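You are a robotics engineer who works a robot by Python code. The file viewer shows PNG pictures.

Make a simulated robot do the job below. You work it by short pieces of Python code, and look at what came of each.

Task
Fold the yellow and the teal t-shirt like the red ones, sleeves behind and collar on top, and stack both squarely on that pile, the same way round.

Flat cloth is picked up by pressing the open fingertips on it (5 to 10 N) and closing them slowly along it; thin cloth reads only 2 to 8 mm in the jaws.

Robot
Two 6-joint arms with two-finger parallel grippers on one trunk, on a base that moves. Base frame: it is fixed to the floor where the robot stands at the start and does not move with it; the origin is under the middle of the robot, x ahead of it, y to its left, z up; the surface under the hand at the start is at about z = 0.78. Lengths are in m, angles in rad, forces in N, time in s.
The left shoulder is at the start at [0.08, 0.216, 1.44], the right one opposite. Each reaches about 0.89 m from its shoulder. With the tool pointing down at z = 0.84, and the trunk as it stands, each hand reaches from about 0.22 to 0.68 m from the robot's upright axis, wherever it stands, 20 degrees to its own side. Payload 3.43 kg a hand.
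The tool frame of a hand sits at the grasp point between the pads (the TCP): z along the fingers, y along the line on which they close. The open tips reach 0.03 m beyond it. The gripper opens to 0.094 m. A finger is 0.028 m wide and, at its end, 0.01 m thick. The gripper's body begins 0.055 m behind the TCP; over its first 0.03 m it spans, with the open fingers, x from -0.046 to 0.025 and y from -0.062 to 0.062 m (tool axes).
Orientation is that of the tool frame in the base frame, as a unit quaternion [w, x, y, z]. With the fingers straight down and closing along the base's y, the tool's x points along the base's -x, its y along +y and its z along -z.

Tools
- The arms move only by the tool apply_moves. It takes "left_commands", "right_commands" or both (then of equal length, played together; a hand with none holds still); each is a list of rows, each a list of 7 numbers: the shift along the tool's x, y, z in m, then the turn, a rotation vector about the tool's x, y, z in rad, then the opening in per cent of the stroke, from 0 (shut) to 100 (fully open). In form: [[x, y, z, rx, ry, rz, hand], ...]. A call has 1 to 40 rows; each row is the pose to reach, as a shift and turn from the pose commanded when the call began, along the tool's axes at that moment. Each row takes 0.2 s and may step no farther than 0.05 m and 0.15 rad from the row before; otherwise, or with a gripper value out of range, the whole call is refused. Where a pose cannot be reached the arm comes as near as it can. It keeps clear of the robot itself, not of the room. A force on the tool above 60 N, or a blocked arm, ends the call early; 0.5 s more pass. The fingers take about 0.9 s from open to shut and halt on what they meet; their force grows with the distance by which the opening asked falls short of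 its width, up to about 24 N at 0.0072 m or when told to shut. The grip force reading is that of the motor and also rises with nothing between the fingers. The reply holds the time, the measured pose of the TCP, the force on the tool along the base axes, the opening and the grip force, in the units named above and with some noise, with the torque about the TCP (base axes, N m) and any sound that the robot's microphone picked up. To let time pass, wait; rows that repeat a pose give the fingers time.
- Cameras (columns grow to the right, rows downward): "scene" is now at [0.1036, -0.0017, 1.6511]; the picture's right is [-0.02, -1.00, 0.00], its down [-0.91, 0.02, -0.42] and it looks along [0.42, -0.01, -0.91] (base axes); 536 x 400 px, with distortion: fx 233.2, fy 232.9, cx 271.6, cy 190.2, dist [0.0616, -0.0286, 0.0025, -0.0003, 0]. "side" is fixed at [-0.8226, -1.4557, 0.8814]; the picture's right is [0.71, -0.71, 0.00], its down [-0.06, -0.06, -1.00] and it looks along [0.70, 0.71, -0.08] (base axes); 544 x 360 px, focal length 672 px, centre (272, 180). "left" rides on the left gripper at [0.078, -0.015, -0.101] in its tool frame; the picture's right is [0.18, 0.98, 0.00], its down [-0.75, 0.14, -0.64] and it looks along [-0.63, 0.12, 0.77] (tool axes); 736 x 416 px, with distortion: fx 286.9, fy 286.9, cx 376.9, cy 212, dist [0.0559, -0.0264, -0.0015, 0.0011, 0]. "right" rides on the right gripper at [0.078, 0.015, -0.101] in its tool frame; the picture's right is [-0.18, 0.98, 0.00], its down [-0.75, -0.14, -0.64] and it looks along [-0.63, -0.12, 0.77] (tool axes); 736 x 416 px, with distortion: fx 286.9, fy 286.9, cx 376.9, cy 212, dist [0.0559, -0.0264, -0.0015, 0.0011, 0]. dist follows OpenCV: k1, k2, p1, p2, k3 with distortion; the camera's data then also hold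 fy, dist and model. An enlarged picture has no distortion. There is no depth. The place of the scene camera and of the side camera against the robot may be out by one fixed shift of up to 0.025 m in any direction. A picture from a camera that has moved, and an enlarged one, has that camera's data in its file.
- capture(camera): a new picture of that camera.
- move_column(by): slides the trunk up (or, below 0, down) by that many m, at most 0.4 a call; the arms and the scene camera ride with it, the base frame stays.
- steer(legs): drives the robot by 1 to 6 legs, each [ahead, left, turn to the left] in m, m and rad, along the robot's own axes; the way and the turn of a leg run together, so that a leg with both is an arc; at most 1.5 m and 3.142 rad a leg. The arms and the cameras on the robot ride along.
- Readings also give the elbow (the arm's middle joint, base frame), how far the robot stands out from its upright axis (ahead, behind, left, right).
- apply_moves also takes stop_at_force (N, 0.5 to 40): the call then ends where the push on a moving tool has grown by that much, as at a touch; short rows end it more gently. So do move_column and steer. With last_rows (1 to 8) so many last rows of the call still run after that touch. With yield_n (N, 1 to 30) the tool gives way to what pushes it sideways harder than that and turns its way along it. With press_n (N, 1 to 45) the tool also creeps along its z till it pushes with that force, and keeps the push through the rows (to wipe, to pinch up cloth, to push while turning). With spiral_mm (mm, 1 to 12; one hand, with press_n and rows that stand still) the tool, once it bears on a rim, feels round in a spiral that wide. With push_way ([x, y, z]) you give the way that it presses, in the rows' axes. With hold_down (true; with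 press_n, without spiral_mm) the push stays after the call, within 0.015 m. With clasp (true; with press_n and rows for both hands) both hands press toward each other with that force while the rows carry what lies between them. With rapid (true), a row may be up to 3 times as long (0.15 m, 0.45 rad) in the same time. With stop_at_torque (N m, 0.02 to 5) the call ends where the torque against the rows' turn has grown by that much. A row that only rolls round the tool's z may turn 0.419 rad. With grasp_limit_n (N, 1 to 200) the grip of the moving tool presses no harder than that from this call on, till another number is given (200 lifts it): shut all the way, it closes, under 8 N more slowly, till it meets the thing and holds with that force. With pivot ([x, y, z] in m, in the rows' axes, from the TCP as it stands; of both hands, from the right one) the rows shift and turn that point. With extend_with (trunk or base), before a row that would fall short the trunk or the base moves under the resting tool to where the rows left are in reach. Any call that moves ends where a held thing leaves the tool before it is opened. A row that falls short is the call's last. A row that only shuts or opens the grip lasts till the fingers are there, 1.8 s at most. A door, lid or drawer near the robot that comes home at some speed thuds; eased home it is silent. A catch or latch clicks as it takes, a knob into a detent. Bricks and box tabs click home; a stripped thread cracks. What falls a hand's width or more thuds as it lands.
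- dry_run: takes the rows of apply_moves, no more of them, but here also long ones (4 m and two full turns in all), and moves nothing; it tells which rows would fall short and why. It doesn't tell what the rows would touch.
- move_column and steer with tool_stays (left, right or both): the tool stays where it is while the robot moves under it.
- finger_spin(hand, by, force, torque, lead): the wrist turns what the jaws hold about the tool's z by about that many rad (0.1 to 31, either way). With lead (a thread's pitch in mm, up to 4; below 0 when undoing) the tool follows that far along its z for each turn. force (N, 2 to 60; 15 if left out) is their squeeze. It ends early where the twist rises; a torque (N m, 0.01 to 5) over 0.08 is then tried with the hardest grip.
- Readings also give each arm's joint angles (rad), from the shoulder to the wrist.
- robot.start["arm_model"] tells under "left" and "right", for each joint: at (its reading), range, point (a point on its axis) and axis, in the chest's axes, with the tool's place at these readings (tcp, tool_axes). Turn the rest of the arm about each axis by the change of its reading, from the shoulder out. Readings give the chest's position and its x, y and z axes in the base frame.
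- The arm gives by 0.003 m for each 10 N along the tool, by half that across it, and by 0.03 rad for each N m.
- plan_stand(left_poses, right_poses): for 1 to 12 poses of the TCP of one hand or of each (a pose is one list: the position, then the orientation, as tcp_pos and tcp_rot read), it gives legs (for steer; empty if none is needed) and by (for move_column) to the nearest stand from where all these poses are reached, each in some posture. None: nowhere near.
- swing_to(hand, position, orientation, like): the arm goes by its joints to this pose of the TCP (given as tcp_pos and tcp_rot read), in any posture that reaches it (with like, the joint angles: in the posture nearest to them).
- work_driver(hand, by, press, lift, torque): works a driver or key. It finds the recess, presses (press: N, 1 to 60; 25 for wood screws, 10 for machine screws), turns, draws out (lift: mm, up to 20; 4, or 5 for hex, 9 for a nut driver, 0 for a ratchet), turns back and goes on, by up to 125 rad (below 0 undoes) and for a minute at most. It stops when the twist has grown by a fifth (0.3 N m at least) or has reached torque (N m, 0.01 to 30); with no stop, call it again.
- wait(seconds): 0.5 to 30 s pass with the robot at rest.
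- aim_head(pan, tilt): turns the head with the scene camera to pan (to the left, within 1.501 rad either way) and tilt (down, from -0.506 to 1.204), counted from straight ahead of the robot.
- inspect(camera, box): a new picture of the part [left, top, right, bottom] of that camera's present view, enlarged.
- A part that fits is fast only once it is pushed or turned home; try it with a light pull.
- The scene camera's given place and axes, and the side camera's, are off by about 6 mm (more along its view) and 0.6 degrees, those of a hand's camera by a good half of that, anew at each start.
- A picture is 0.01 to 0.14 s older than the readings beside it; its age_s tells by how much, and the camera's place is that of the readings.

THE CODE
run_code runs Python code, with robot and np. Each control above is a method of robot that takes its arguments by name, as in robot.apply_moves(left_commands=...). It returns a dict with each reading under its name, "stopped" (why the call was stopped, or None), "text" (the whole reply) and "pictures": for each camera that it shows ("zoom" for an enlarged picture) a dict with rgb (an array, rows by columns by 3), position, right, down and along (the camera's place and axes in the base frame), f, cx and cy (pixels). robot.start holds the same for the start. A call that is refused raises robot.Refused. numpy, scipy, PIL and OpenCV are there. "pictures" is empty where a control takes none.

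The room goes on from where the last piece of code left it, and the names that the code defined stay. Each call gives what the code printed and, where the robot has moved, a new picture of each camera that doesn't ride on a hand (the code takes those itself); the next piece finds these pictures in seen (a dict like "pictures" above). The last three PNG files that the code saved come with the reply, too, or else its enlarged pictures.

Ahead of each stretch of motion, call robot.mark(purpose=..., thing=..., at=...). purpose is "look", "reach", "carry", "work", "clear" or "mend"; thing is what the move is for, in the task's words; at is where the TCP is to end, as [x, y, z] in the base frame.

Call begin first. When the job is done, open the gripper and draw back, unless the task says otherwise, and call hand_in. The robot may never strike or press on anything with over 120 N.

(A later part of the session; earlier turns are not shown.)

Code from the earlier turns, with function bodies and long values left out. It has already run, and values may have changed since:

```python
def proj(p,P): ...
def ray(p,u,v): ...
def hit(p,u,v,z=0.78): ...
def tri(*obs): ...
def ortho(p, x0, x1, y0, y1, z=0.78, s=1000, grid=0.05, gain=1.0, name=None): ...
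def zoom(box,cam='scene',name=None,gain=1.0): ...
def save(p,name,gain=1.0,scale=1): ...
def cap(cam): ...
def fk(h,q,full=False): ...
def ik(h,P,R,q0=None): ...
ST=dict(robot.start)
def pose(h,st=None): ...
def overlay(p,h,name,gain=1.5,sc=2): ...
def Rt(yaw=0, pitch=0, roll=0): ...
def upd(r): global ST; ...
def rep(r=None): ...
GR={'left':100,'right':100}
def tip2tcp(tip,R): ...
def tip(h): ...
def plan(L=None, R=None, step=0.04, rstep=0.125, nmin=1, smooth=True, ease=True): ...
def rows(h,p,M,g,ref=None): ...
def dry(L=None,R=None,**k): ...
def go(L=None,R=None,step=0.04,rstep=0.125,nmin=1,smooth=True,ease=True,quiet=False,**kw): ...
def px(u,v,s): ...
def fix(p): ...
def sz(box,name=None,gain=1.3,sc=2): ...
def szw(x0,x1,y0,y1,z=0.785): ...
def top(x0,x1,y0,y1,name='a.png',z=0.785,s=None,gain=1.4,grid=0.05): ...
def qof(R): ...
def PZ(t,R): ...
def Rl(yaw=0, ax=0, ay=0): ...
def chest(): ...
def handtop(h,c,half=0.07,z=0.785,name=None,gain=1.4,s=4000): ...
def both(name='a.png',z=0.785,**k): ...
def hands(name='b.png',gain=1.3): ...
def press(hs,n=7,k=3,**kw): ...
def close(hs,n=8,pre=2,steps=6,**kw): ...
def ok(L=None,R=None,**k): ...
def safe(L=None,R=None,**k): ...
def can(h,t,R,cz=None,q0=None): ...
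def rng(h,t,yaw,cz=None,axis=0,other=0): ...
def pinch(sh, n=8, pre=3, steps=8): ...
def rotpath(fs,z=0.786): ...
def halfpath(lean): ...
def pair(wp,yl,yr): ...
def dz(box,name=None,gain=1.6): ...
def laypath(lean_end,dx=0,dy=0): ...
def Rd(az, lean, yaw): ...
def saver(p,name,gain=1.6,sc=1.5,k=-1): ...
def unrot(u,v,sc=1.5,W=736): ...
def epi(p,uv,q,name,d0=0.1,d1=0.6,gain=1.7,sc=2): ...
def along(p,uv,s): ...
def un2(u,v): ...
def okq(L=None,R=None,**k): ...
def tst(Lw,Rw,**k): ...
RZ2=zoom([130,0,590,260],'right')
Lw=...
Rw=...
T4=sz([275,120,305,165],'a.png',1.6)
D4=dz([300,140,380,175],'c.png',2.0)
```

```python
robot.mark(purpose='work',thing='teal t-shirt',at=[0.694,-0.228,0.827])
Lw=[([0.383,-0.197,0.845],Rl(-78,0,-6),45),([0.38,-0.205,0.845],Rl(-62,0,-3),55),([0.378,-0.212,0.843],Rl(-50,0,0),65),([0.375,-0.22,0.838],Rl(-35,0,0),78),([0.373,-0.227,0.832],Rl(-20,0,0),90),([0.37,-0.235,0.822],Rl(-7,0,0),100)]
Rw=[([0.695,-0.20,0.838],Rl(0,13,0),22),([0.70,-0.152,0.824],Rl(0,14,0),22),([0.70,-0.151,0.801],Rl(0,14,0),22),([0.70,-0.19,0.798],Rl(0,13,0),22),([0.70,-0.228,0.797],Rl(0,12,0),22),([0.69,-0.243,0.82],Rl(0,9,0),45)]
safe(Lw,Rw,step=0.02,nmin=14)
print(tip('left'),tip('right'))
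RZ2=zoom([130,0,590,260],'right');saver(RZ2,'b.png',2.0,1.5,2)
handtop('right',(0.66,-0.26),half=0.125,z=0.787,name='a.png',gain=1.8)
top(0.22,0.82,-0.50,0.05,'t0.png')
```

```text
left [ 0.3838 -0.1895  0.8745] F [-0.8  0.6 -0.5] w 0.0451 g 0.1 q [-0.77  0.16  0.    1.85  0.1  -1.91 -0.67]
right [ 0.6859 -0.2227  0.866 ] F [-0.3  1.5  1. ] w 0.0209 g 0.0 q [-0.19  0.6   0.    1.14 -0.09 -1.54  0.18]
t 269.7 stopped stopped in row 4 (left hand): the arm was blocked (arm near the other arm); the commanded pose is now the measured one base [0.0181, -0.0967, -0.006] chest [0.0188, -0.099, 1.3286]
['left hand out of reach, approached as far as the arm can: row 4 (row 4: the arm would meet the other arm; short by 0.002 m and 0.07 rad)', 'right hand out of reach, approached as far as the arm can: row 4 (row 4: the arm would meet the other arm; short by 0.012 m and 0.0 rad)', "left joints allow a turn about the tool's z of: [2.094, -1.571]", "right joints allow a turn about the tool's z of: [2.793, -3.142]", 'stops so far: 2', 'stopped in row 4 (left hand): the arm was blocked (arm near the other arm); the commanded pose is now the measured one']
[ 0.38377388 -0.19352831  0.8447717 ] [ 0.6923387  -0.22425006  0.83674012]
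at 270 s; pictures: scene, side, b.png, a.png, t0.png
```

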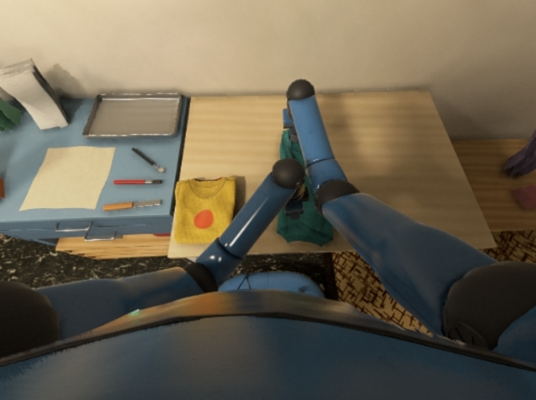

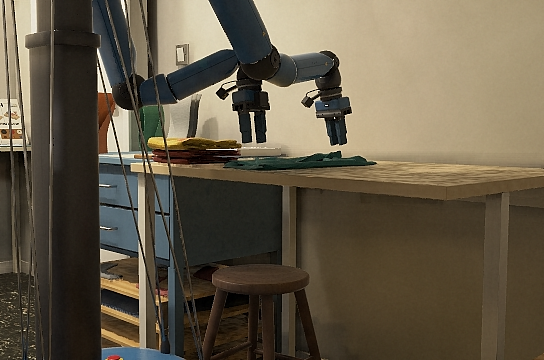

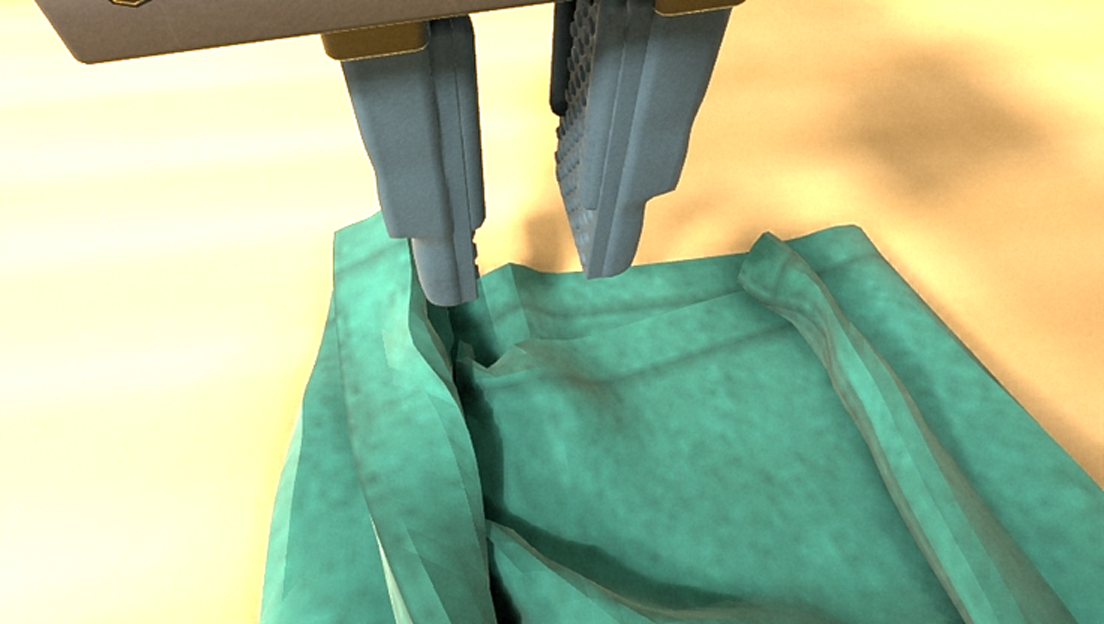

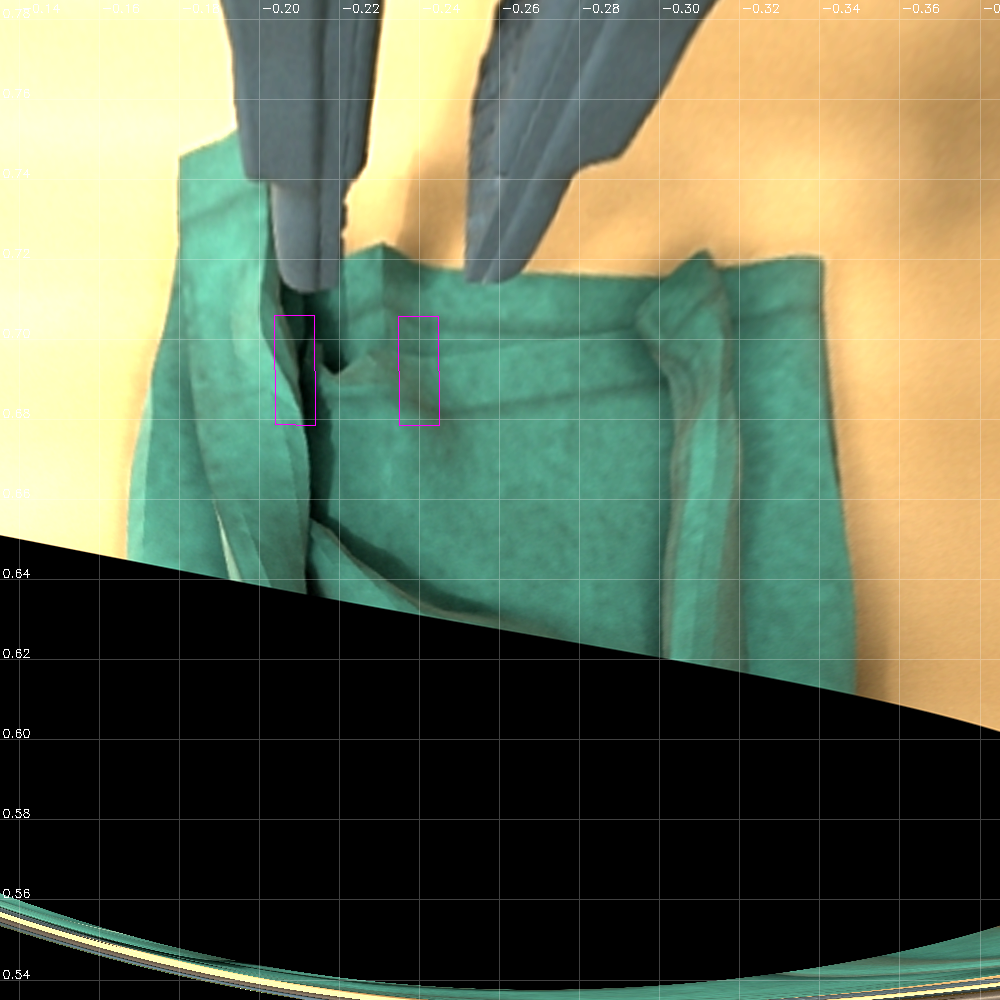

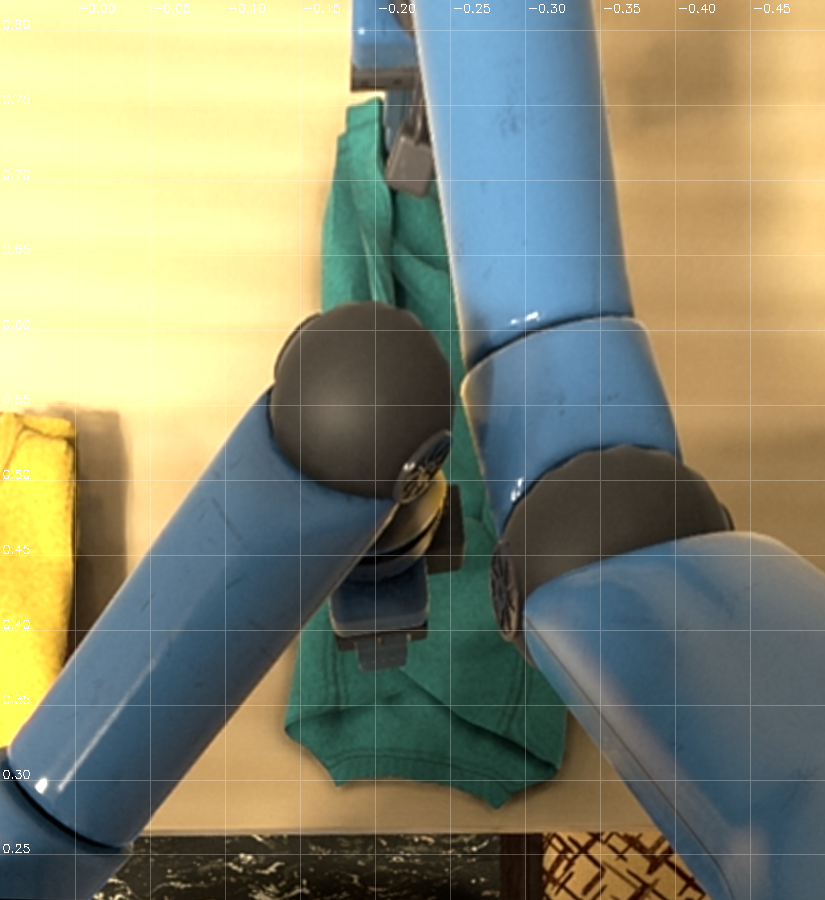

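```python
def skel(h,q,cz=None):
    c,A=chest();P,R_,pts=fk(h,q,True);S=[c+A@p for p in(pts[1],pts[3],pts[4],pts[5],P-0.055*R_[:,2])]
    return np.vstack([np.linspace(a,b,12) for a,b in zip(S[:-1],S[1:])])
def gap(ql,qr):
    a=skel('left',ql);b=skel('right',qr);D=np.linalg.norm(a[:,None]-b[None],axis=2);i,j=np.unravel_index(D.argmin(),D.shape)
    return round(D.min(),3),round(i/12,1),round(j/12,1)
print('now',gap(ST['left_joint angles'],ST['right_joint angles']))
def gaps(Lw,Rw):
    ql=ST['left_joint angles'];qr=ST['right_joint angles']
    for a,b in zip(Lw,Rw):
        ql,el=can('left',np.array(a[0]),a[1],q0=ql);qr,er=can('right',np.array(b[0]),b[1],q0=qr)
        print(a[0],b[0],gap(ql,qr),round(el,3),round(er,3))
print('fold start');gaps([([0.36,-0.435,0.795],Rd(-92,42,0)),([0.374,-0.385,0.888],Rd(-92,42,0))],[([0.689,-0.363,0.783],Rl(0,1,0)),([0.689,-0.354,0.808],Rl(0,7,-12))])
for ll,lr in[(0,0),(8,8),(12,12),(12,20)]:
    print(ll,lr)
    gaps([([0.385,-0.16,0.83],Rl(-90,0,-ll)),([0.385,-0.185,0.82],Rl(-90,0,-ll)),([0.385,-0.185,0.787],Rl(-90,0,-ll)),([0.385,-0.075,0.787],Rl(-90,0,-ll))],
         [([0.65,-0.14,0.80],Rl(90,0,lr)),([0.65,-0.21,0.80],Rl(90,0,lr)),([0.65,-0.21,0.786],Rl(90,0,lr)),([0.65,-0.077,0.786],Rl(90,0,lr))])
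```

```text
now (np.float64(0.091), np.float64(3.3), np.float64(1.7))
fold start
[0.36, -0.435, 0.795] [0.689, -0.363, 0.783] (np.float64(0.131), np.float64(2.9), np.float64(1.3)) 0.0 0.0
[0.374, -0.385, 0.888] [0.689, -0.354, 0.808] (np.float64(0.049), np.float64(3.4), np.float64(1.4)) 0.0 0.0
0 0
[0.385, -0.16, 0.83] [0.65, -0.14, 0.8] (np.float64(0.061), np.float64(3.1), np.float64(1.5)) 0.0 0.0
[0.385, -0.185, 0.82] [0.65, -0.21, 0.8] (np.float64(0.074), np.float64(3.1), np.float64(1.6)) 0.0 0.0
[0.385, -0.185, 0.787] [0.65, -0.21, 0.786] (np.float64(0.075), np.float64(2.9), np.float64(1.6)) 0.0 0.0
[0.385, -0.075, 0.787] [0.65, -0.077, 0.786] (np.float64(0.118), np.float64(2.9), np.float64(1.8)) 0.0 0.0
8 8
[0.385, -0.16, 0.83] [0.65, -0.14, 0.8] (np.float64(0.106), np.float64(3.2), np.float64(1.7)) 0.0 0.0
[0.385, -0.185, 0.82] [0.65, -0.21, 0.8] (np.float64(0.12), np.float64(3.2), np.float64(1.7)) 0.0 0.0
[0.385, -0.185, 0.787] [0.65, -0.21, 0.786] (np.float64(0.124), np.float64(3.1), np.float64(1.7)) 0.0 0.0
[0.385, -0.075, 0.787] [0.65, -0.077, 0.786] (np.float64(0.158), np.float64(2.9), np.float64(1.9)) 0.0 0.0
12 12
[0.385, -0.16, 0.83] [0.65, -0.14, 0.8] (np.float64(0.127), np.float64(3.3), np.float64(1.8)) 0.0 0.0
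[0.385, -0.185, 0.82] [0.65, -0.21, 0.8] (np.float64(0.141), np.float64(3.3), np.float64(1.7)) 0.0 0.0
[0.385, -0.185, 0.787] [0.65, -0.21, 0.786] (np.float64(0.148), np.float64(3.2), np.float64(1.7)) 0.0 0.0
[0.385, -0.075, 0.787] [0.65, -0.077, 0.786] (np.float64(0.181), np.float64(3.1), np.float64(1.9)) 0.0 0.0
12 20
[0.385, -0.16, 0.83] [0.65, -0.14, 0.8] (np.float64(0.143), np.float64(3.4), np.float64(1.8)) 0.0 0.0
[0.385, -0.185, 0.82] [0.65, -0.21, 0.8] (np.float64(0.158), np.float64(3.3), np.float64(1.7)) 0.0 0.0
[0.385, -0.185, 0.787] [0.65, -0.21, 0.786] (np.float64(0.164), np.float64(3.2), np.float64(1.7)) 0.0 0.0
[0.385, -0.075, 0.787] [0.65, -0.077, 0.786] (np.float64(0.197), np.float64(3.2), np.float64(1.9)) 0.0 0.0
at 270 s; pictures: none, as the robot has not moved
```

```python
GR['left']=48;GR['right']=22
Lw=[([0.39,-0.178,0.843],Rl(-84,0,-12),55),([0.397,-0.165,0.84],Rl(-88,0,-14),65),([0.402,-0.162,0.838],Rl(-90,0,-14),75),([0.405,-0.168,0.835],Rl(-92,0,-13),85),([0.408,-0.178,0.83],Rl(-93,0,-12),95),([0.41,-0.188,0.822],Rl(-94,0,-10),100)]
Rw=[([0.695,-0.188,0.838],Rl(40,10,7),22),([0.695,-0.150,0.825],Rl(80,8,12),22),([0.695,-0.149,0.801],Rl(90,8,12),22),([0.695,-0.19,0.799],Rl(90,7,12),22),([0.695,-0.226,0.798],Rl(90,6,12),22),([0.675,-0.218,0.818],Rl(88,3,12),50)]
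gaps(Lw,Rw)
robot.mark(purpose='work',thing='teal t-shirt',at=[0.692,-0.232,0.827])
safe(Lw,Rw,step=0.02,nmin=14)
print(tip('left'),tip('right'))
RZ2=zoom([130,0,590,260],'right');saver(RZ2,'b.png',2.0,1.5,2)
handtop('right',(0.66,-0.26),half=0.125,z=0.787,name='a.png',gain=1.8)
top(0.22,0.82,-0.50,0.05,'t0.png')
```

```text
[0.39, -0.178, 0.843] [0.695, -0.188, 0.838] (np.float64(0.123), np.float64(3.3), np.float64(1.7)) 0.0 0.0
[0.397, -0.165, 0.84] [0.695, -0.15, 0.825] (np.float64(0.133), np.float64(3.3), np.float64(1.8)) 0.0 0.0
[0.402, -0.162, 0.838] [0.695, -0.149, 0.801] (np.float64(0.134), np.float64(3.3), np.float64(1.8)) 0.0 0.0
[0.405, -0.168, 0.835] [0.695, -0.19, 0.799] (np.float64(0.148), np.float64(3.3), np.float64(1.8)) 0.0 0.0
[0.408, -0.178, 0.83] [0.695, -0.226, 0.798] (np.float64(0.157), np.float64(3.3), np.float64(1.7)) 0.0 0.0
[0.41, -0.188, 0.822] [0.675, -0.218, 0.818] (np.float64(0.136), np.float64(3.2), np.float64(1.8)) 0.0 0.0
left [ 0.4097 -0.1824  0.8515] F [0.1 1.2 0.6] w 0.0941 g 0.1 q [-0.7   0.16  0.    1.76  0.14 -1.81 -0.89]
right [ 0.6729 -0.2241  0.8473] F [ 1.6  2.  -0.7] w 0.0468 g 0.1 q [-0.09  0.64  0.    1.01  0.2  -1.58 -1.44]
t 274.1 stopped None base [0.0181, -0.0967, -0.006] chest [0.0191, -0.0987, 1.3286]
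["left joints allow a turn about the tool's z of: [2.094, -3.84]", "right joints allow a turn about the tool's z of: [4.363, -1.571]", 'stops so far: 2']
[ 0.40964673 -0.18768326  0.82196893] [ 0.67444912 -0.21788566  0.8179916 ]
at 274 s; pictures: scene, side, b.png, a.png, t0.png
```

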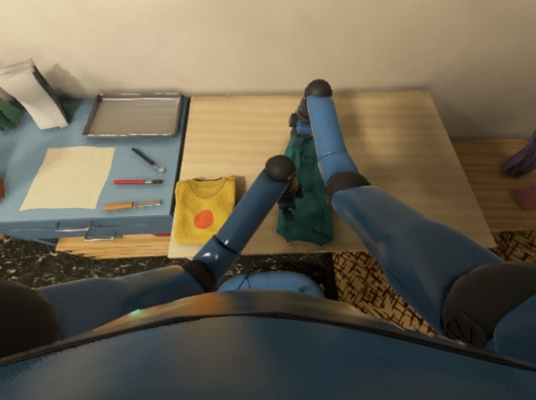

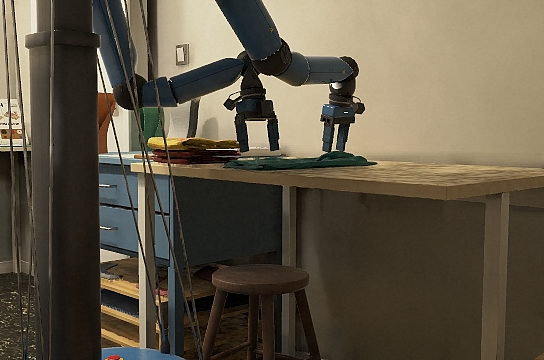

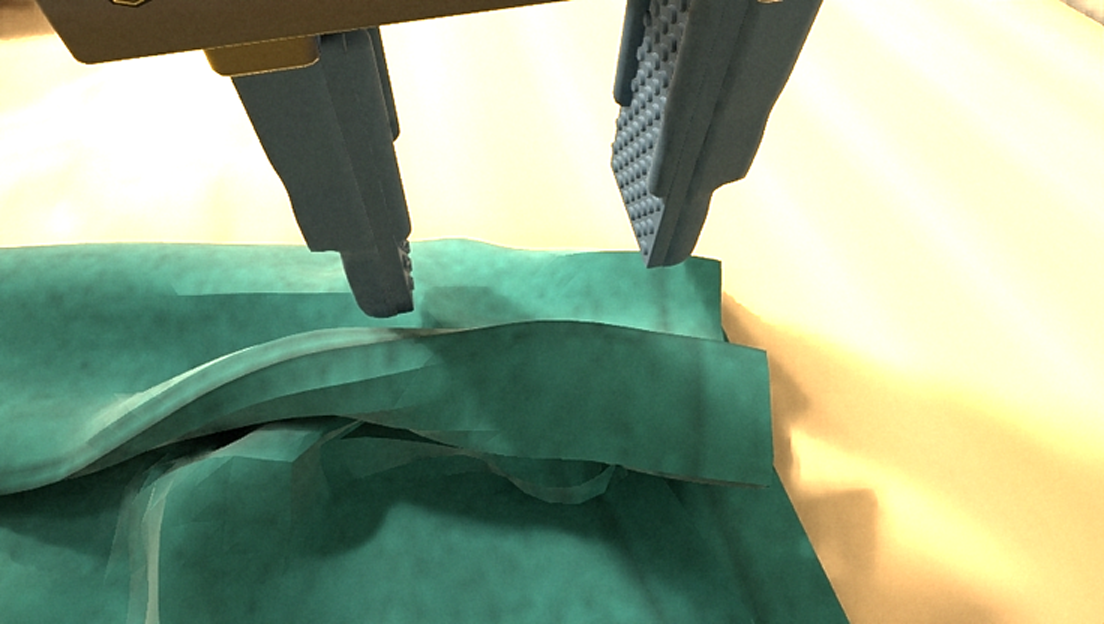

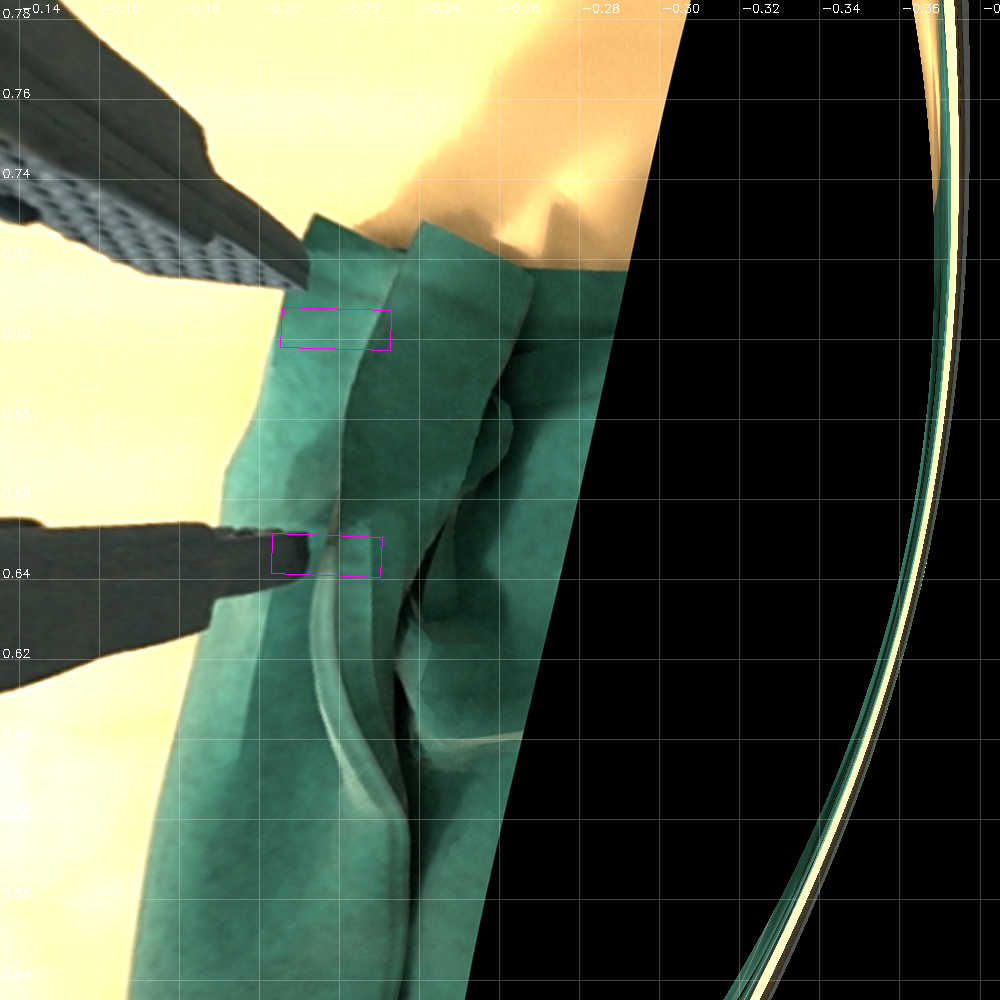

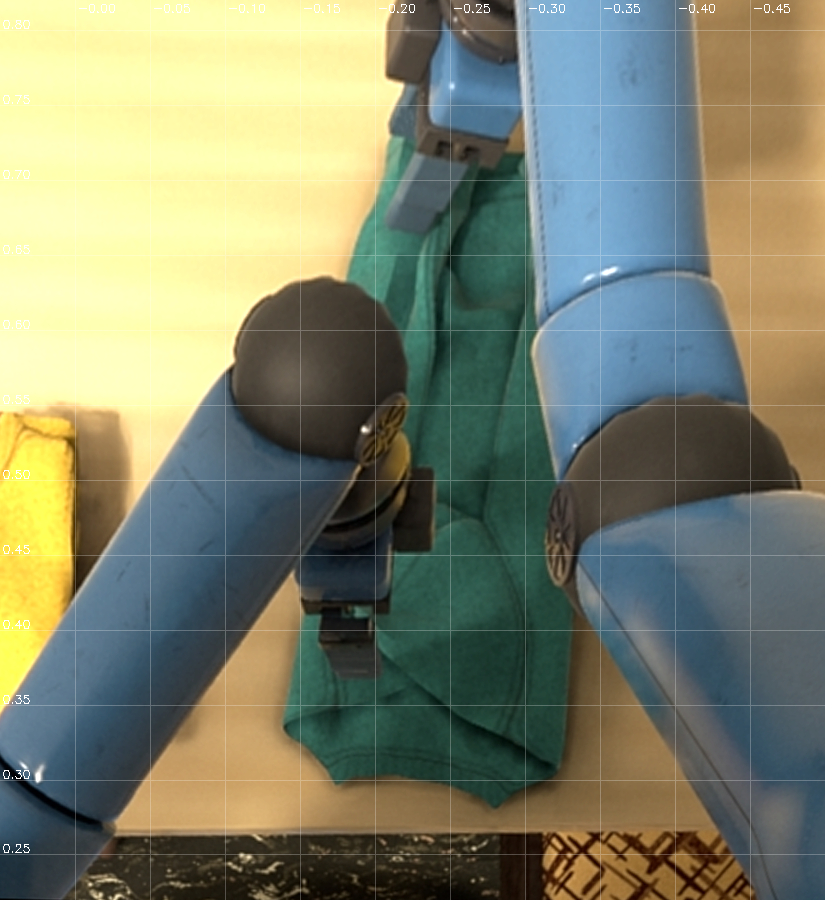

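```python
D4=dz([300,140,380,175],'c.png',2.2)
LZ2=zoom([500,120,736,300],'left');saver(LZ2,'a.png',2.0,1.5,2)
RC=cap('right');saver(RC,'b.png',1.8,1.5,2)
```

```text
at 274 s; pictures: c.png, a.png, b.png
```

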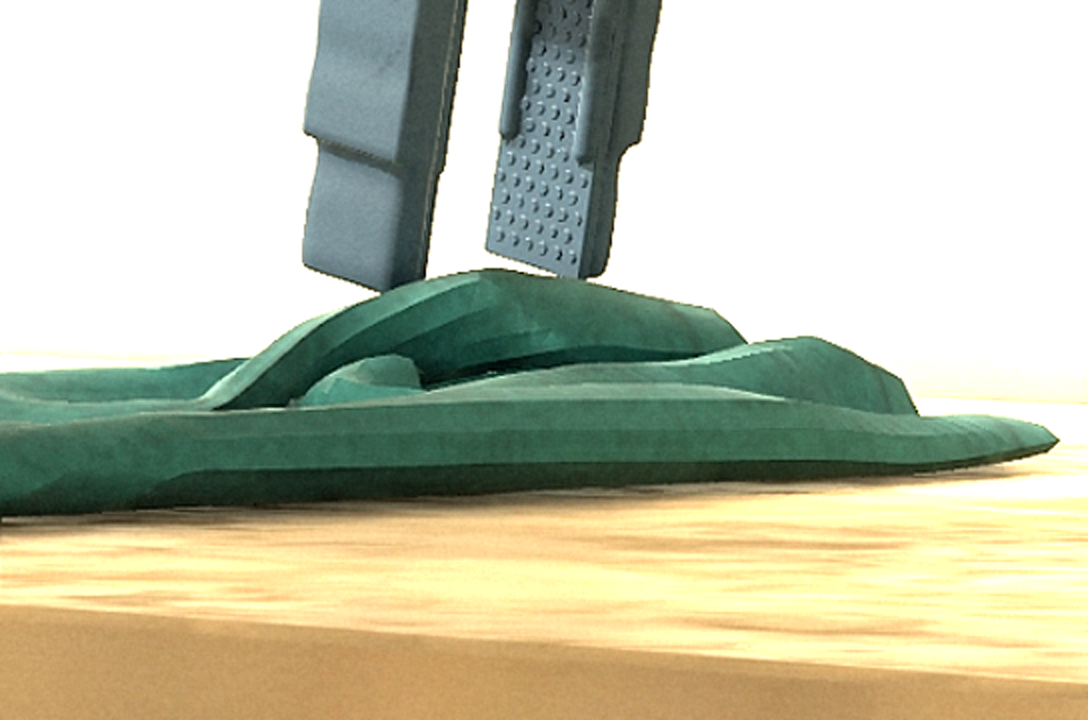

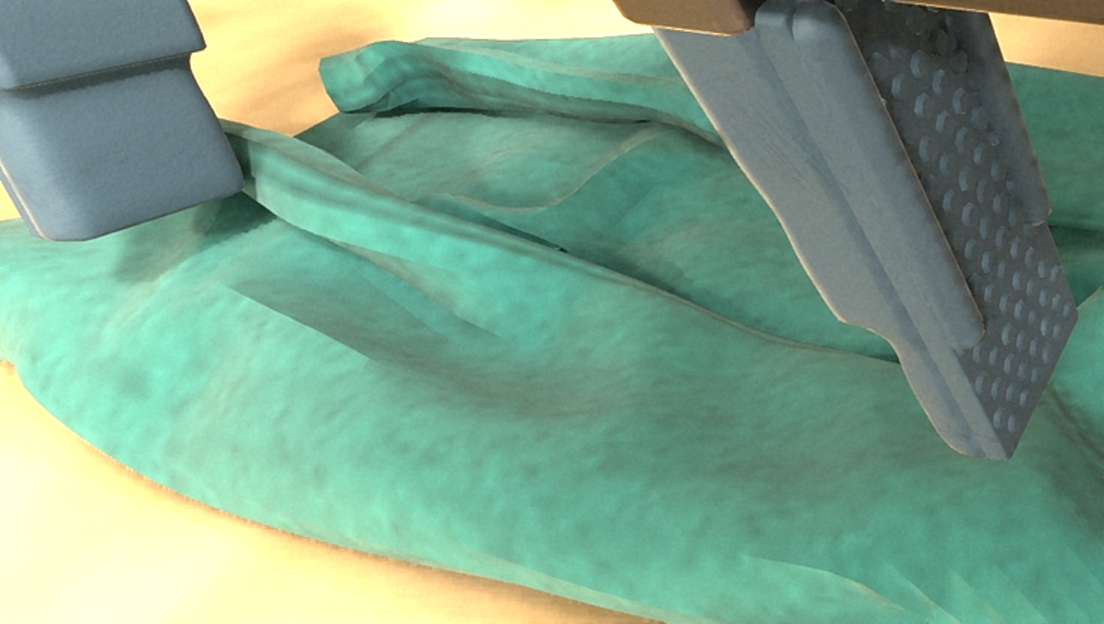

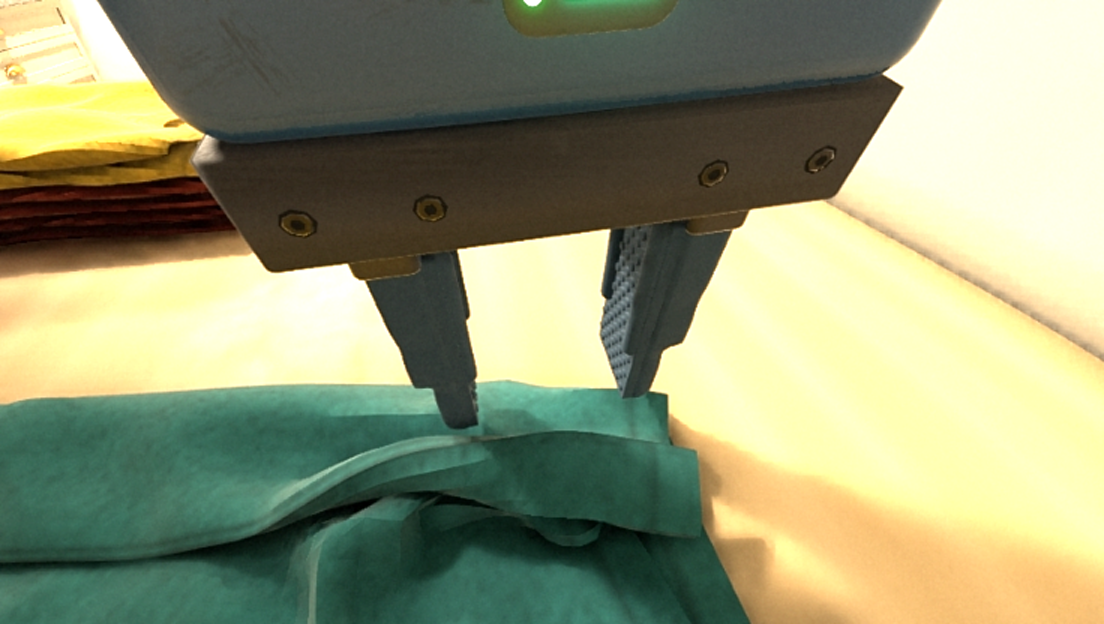

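```python
robot.mark(purpose='reach',thing='teal t-shirt',at=[0.41,-0.18,0.82])
Lw=[([0.41,-0.187,0.812],Rl(-99,0,-10),100),([0.41,-0.186,0.7895],Rl(-101,0,-10),100)]
Rw=[([0.645,-0.204,0.816],Rl(79,0,11),95),([0.64,-0.203,0.790],Rl(77,0,10),100)]
gaps(Lw,Rw)
safe(Lw,Rw,step=0.015,nmin=6)
print(tip('left'),tip('right'))
hands('h0.png',1.5)
top(0.22,0.82,-0.50,0.05,'t0.png')
```

```text
[0.41, -0.187, 0.812] [0.645, -0.204, 0.816] (np.float64(0.125), np.float64(3.2), np.float64(1.9)) 0.0 0.0
[0.41, -0.186, 0.7895] [0.64, -0.203, 0.79] (np.float64(0.124), np.float64(3.2), np.float64(1.9)) 0.0 0.0
left [ 0.4099 -0.1805  0.8196] F [-1.2  1.3  0.9] w 0.0941 g 0.1 q [-0.7   0.15  0.    1.68  0.13 -1.72 -1.03]
right [ 0.6406 -0.2076  0.8205] F [-0.5 -0.7  2.6] w 0.0938 g 0.1 q [-0.13  0.57  0.    1.04  0.18 -1.59 -1.21]
t 275.8 stopped None base [0.0181, -0.0967, -0.006] chest [0.0187, -0.0987, 1.3287]
["left joints allow a turn about the tool's z of: [1.92, -4.014]", "right joints allow a turn about the tool's z of: [4.189, -1.745]", 'stops so far: 2']
[ 0.41004549 -0.18557018  0.79003191] [ 0.64065396 -0.2022913   0.79097349]
at 276 s; pictures: scene, side, h0.png, t0.png
```

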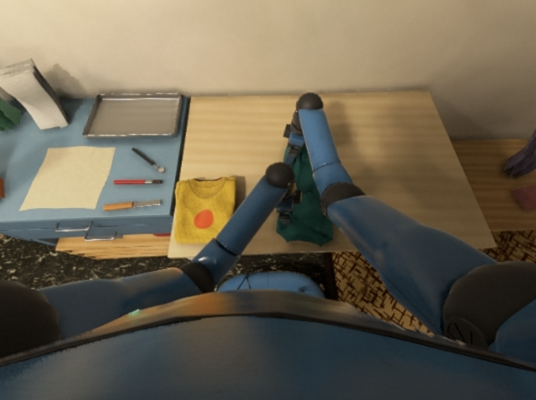

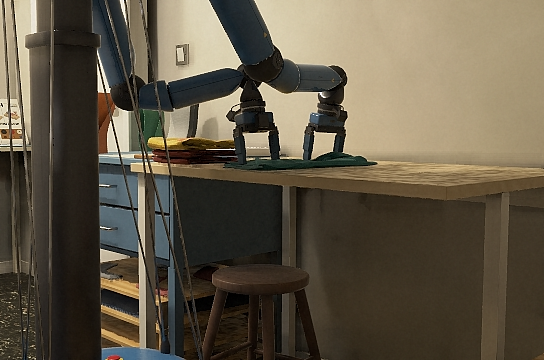

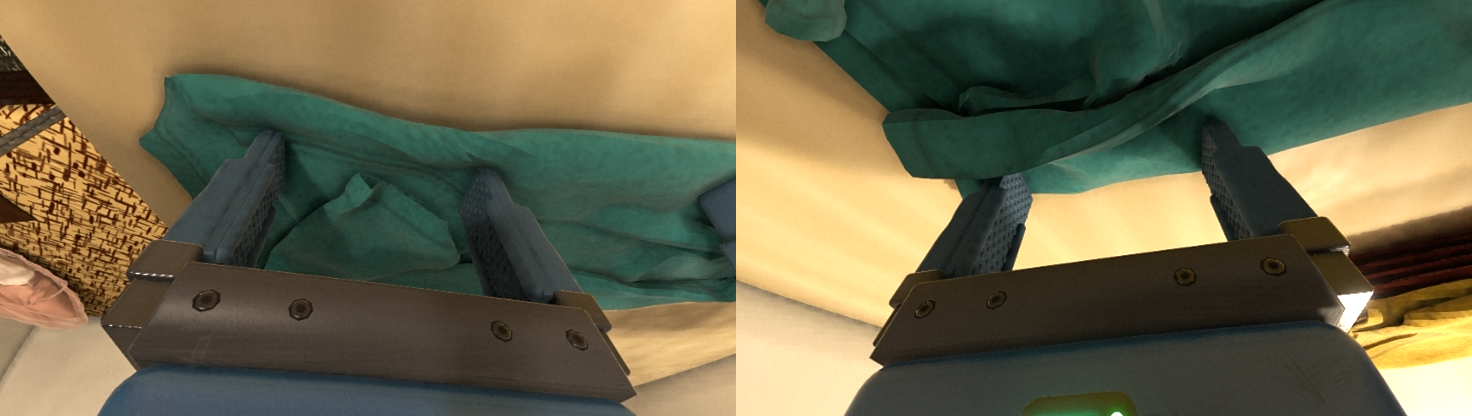

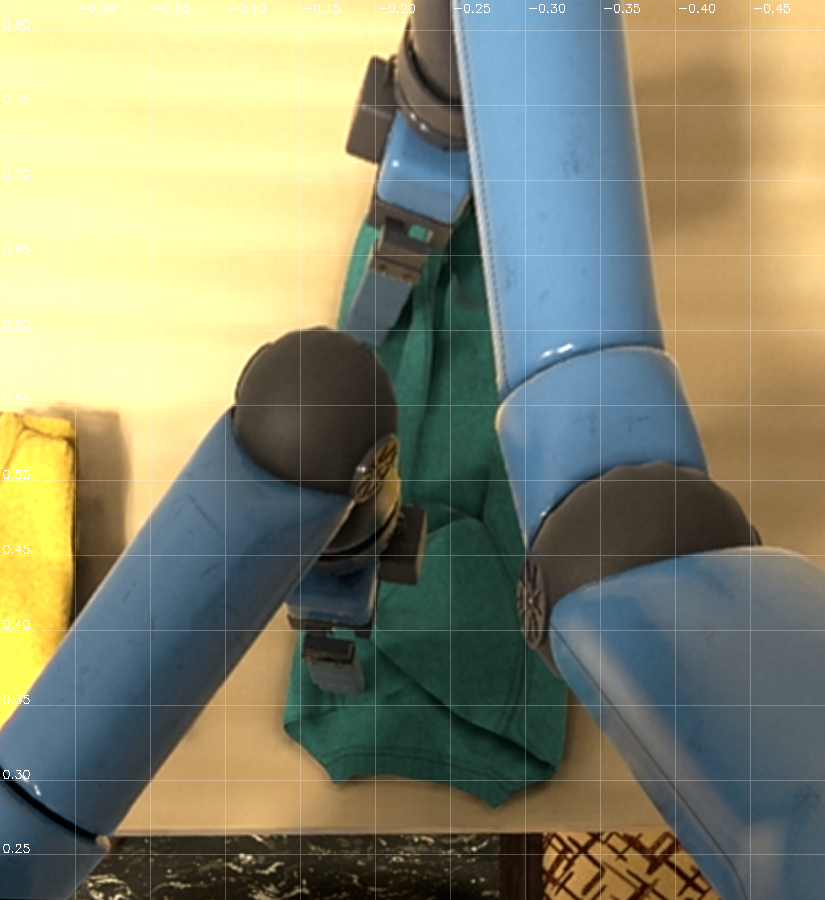

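```python
def slide(L,R,pre=0,n=7,**k):
    o=plan(L,R,**k);a={}
    for h,v in o.items():
        rw=rows(h,*v);a[h+'_commands']=[[0,0,0,0,0,0,GR[h]]]*pre+rw
    r=upd(robot.apply_moves(**a,press_n=n));rep();print(r['text'].split('\n')[-3:]);return r
robot.mark(purpose='work',thing='teal t-shirt',at=[0.405,-0.062,0.816])
go([([0.41,-0.186,0.7885],Rd(-101,9,0),100)],[([0.64,-0.203,0.7885],Rd(77,9,0),100)],quiet=True)
zl=tip('left')[2];zr=tip('right')[2]
slide([([0.408,-0.155,zl],Rd(-99,9,0),100)],[([0.639,-0.146,zr],Rd(88,9,0),100)],pre=4,step=0.011)
print(tip('left'),tip('right'))
hands('h0.png',1.5)
top(0.22,0.82,-0.50,0.05,'t0.png')
```

```text
left [ 0.4089 -0.1523  0.8159] F [ 1.  -1.8 10.1] w 0.0941 g 0.1 q [-0.64  0.11  0.    1.72  0.14 -1.75 -1.06]
right [ 0.6384 -0.151   0.8166] F [-0.3 -3.4  2.9] w 0.0938 g 0.1 q [-0.24  0.61  0.    0.97  0.14 -1.54 -1.29]
t 279.1 stopped None base [0.0181, -0.0967, -0.006] chest [0.0178, -0.0989, 1.3286]
['chest axes: [[1.0, -0.0031, 0.0007], [0.0031, 1.0, 0.0002], [-0.0007, -0.0002, 1.0]]', 'head pan, tilt: [-0.024, 1.138]', 'stops so far: 2']
[ 0.40839086 -0.15688473  0.78625677] [ 0.63869492 -0.14647837  0.78694418]
at 279 s; pictures: scene, side, h0.png, t0.png
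```

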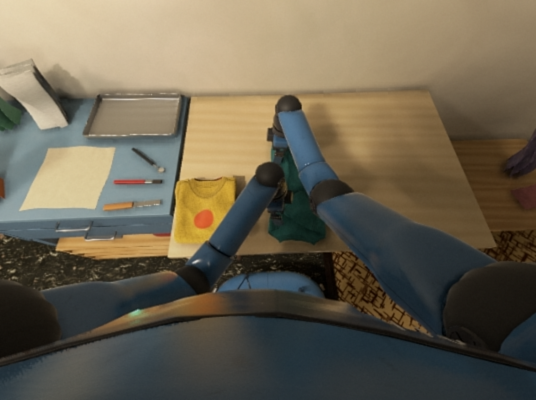

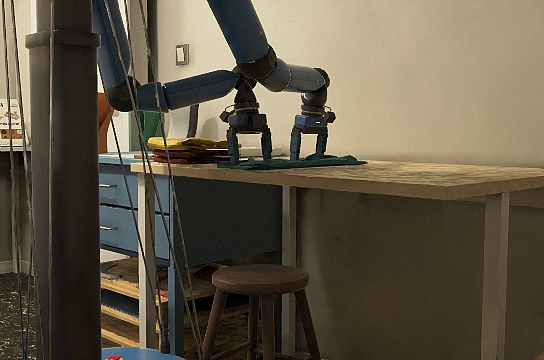

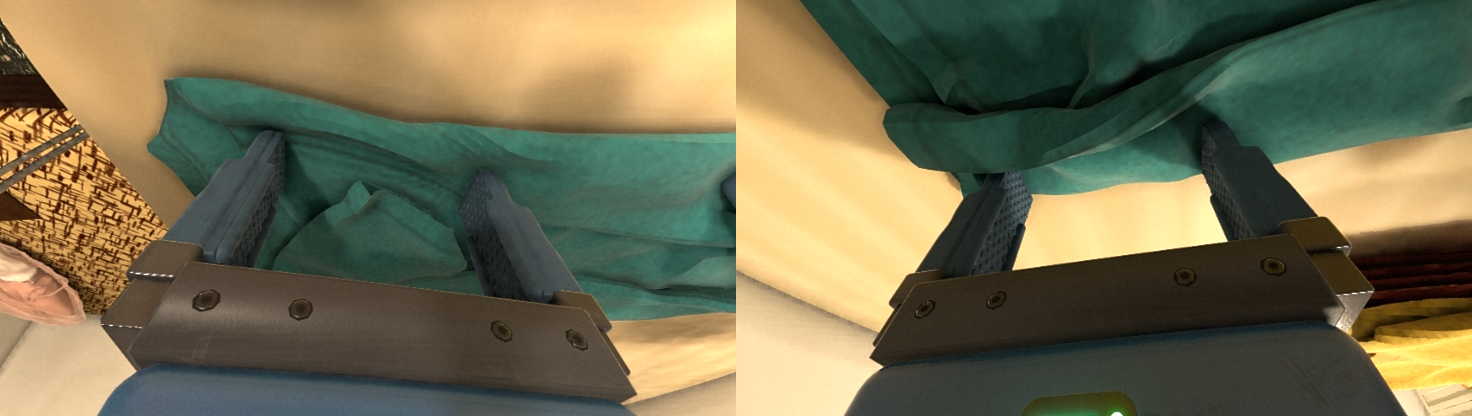

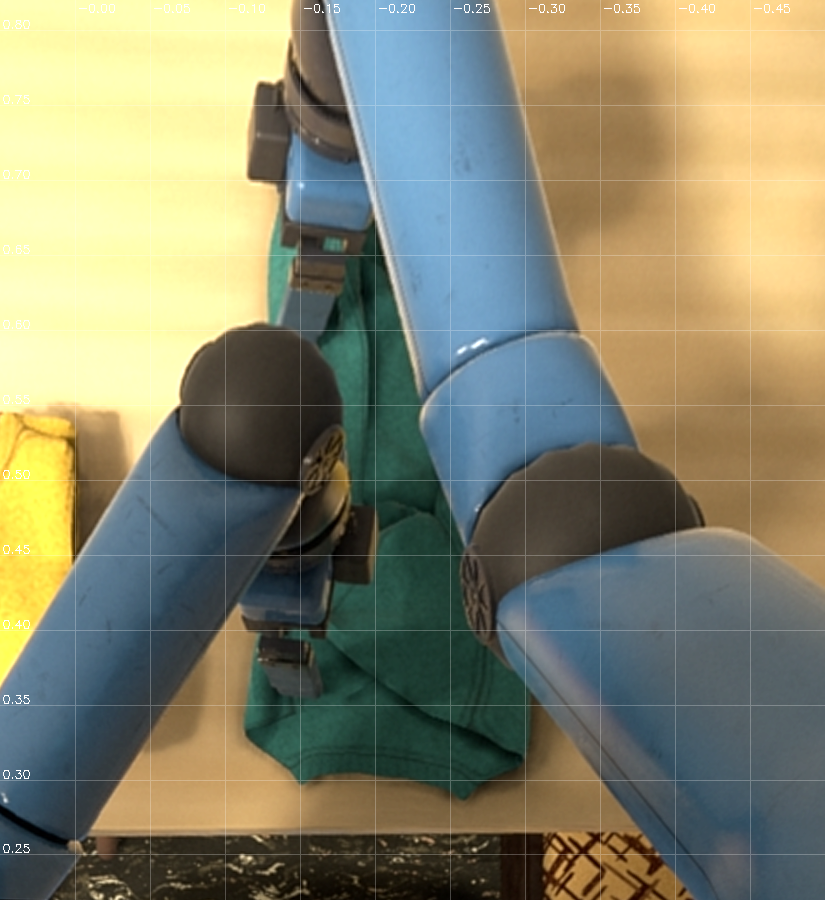

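```python
zl=tip('left')[2];zr=tip('right')[2]
slide([([0.403,-0.070,zl],Rd(-94,9,0),100)],[([0.633,-0.052,zr],Rd(95,9,0),100)],step=0.014)
print(tip('left'),tip('right'))
hands('h0.png',1.5)
top(0.22,0.82,-0.40,0.2,'t0.png')
```

```text
left [ 0.4038 -0.066   0.8159] F [-0.3 -3.2 11.9] w 0.0941 g 0.0 q [-0.45 -0.03  0.    1.88  0.15 -1.79 -1.15]
right [ 0.6326 -0.0561  0.8169] F [ 0.3 -0.6  2.7] w 0.0938 g 0.0 q [-0.4   0.74  0.    0.74  0.15 -1.43 -1.28]
t 281.0 stopped None base [0.0181, -0.0967, -0.006] chest [0.0177, -0.0988, 1.3286]
['chest axes: [[1.0, -0.0031, 0.0008], [0.0031, 1.0, 0.0001], [-0.0008, -0.0001, 1.0]]', 'head pan, tilt: [-0.024, 1.138]', 'stops so far: 2']
[ 0.40359167 -0.07077396  0.78628301] [ 0.63221673 -0.05146186  0.78726319]
at 281 s; pictures: scene, side, h0.png, t0.png
```

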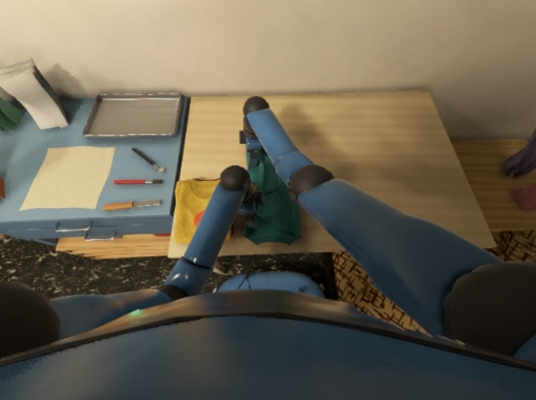

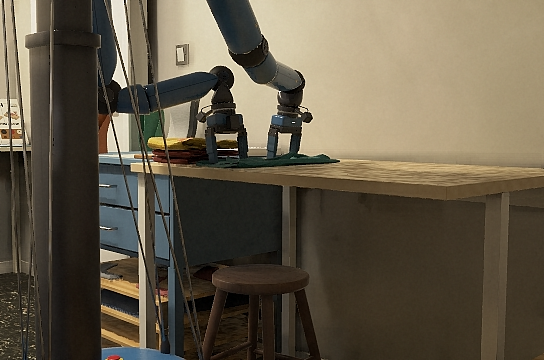

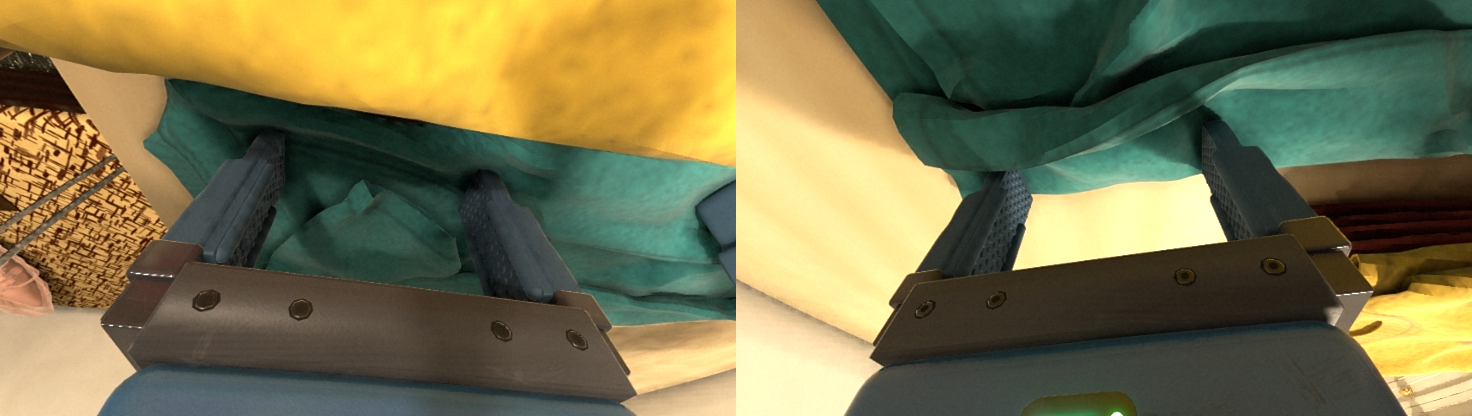

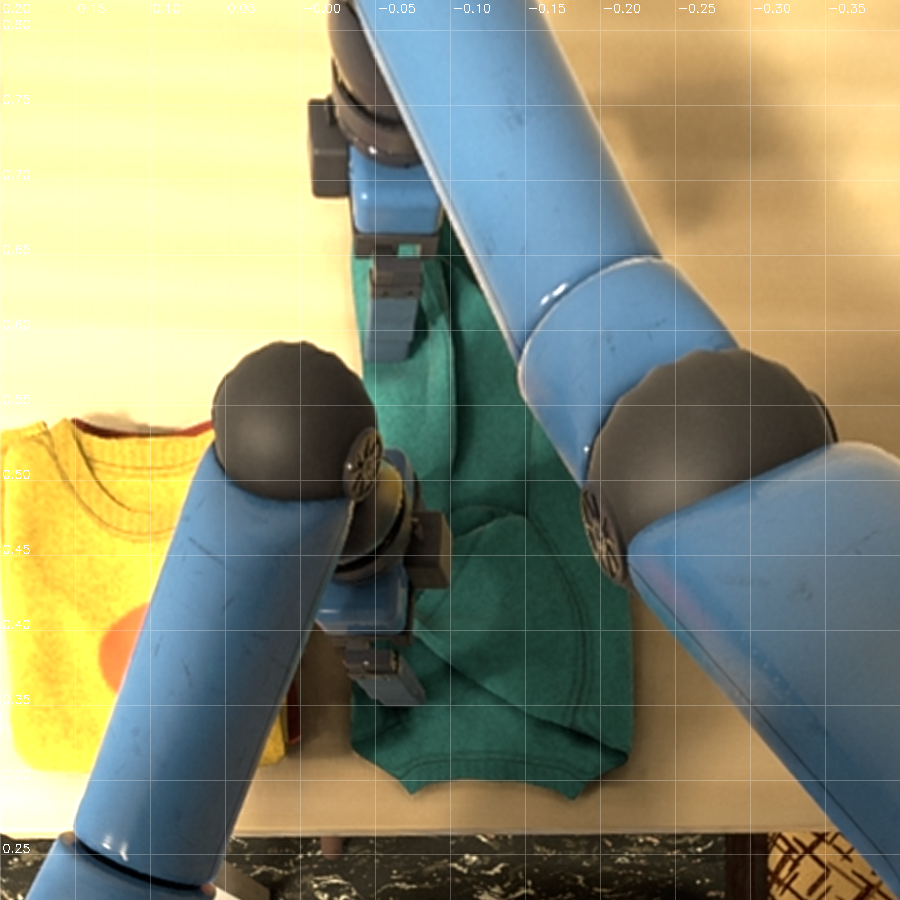

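```python
Lw=[([0.404,-0.069,0.815],Rd(-93,9,0),100),([0.44,-0.06,0.845],Rd(-92,9,0),85),([0.54,-0.055,0.855],Rl(-90,3,-6),65),([0.64,-0.056,0.845],Rl(-90,4,-2),48),([0.688,-0.058,0.828],Rl(-90,4,0),42)]
Rw=[([0.633,-0.05,0.818],Rd(94,9,0),100),([0.645,-0.09,0.84],Rd(92,9,0),85),([0.67,-0.16,0.84],Rl(90,2,6),65),([0.684,-0.188,0.832],Rl(90,3,2),48),([0.688,-0.192,0.825],Rl(90,3,0),42)]
gaps(Lw,Rw)
print(okq(Lw,None));print(okq(None,Rw))
```

```text
[0.404, -0.069, 0.815] [0.633, -0.05, 0.818] (np.float64(0.138), np.float64(3.2), np.float64(2.1)) 0.0 0.0
[0.44, -0.06, 0.845] [0.645, -0.09, 0.84] (np.float64(0.16), np.float64(3.2), np.float64(2.2)) 0.0 0.0
[0.54, -0.055, 0.855] [0.67, -0.16, 0.84] (np.float64(0.176), np.float64(3.2), np.float64(2.5)) 0.0 0.0
[0.64, -0.056, 0.845] [0.684, -0.188, 0.832] (np.float64(0.145), np.float64(3.9), np.float64(3.8)) 0.0 0.0
[0.688, -0.058, 0.828] [0.688, -0.192, 0.825] (np.float64(0.134), np.float64(3.7), np.float64(3.7)) 0.0 0.0
(False, 'left hand would fall short: row 6, 7, 8, 9 (row 6: the arm would meet the other arm; short by 0.037 m and 0.017 rad; no clear posture reaches the last pose from')
(True, '')
at 281 s; pictures: scene, side
```

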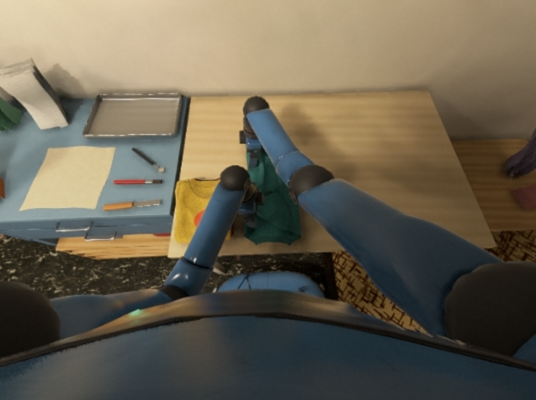

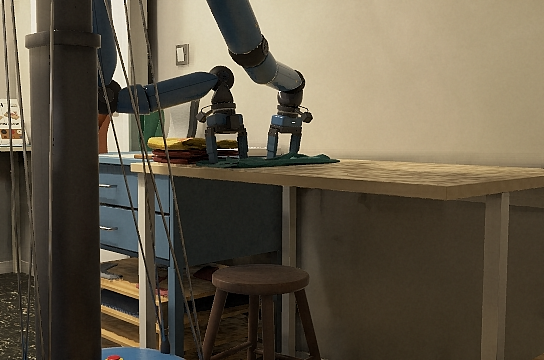

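```python
robot.mark(purpose='reach',thing='teal t-shirt',at=[0.686,-0.058,0.858])
go(Lw,Rw,step=0.03)
print(tip('left'),tip('right'))
handtop('left',(0.68,-0.08),half=0.09,z=0.787,name='a.png',gain=1.8)
handtop('right',(0.68,-0.17),half=0.09,z=0.787,name='b.png',gain=1.8)
top(0.22,0.82,-0.40,0.2,'t0.png')
```

```text
left [ 0.6851 -0.0552  0.8477] F [ 0.6  0.2 -0.6] w 0.0389 g 0.0 q [-0.29  0.79  0.    0.74 -0.02 -1.48 -1.28]
right [ 0.6875 -0.1915  0.8537] F [ 0.6 -0.5  2.5] w 0.0389 g 0.1 q [-0.21  0.75  0.    0.84 -0.   -1.54 -1.36]
t 284.2 stopped None base [0.0181, -0.0967, -0.006] chest [0.0186, -0.0985, 1.3286]
["left joints allow a turn about the tool's z of: [1.745, -4.189]", "right joints allow a turn about the tool's z of: [4.363, -1.571]", 'stops so far: 2']
[ 0.68671127 -0.05503039  0.81774378] [ 0.68890034 -0.19128681  0.82373346]
at 284 s; pictures: scene, side, a.png, b.png, t0.png
```

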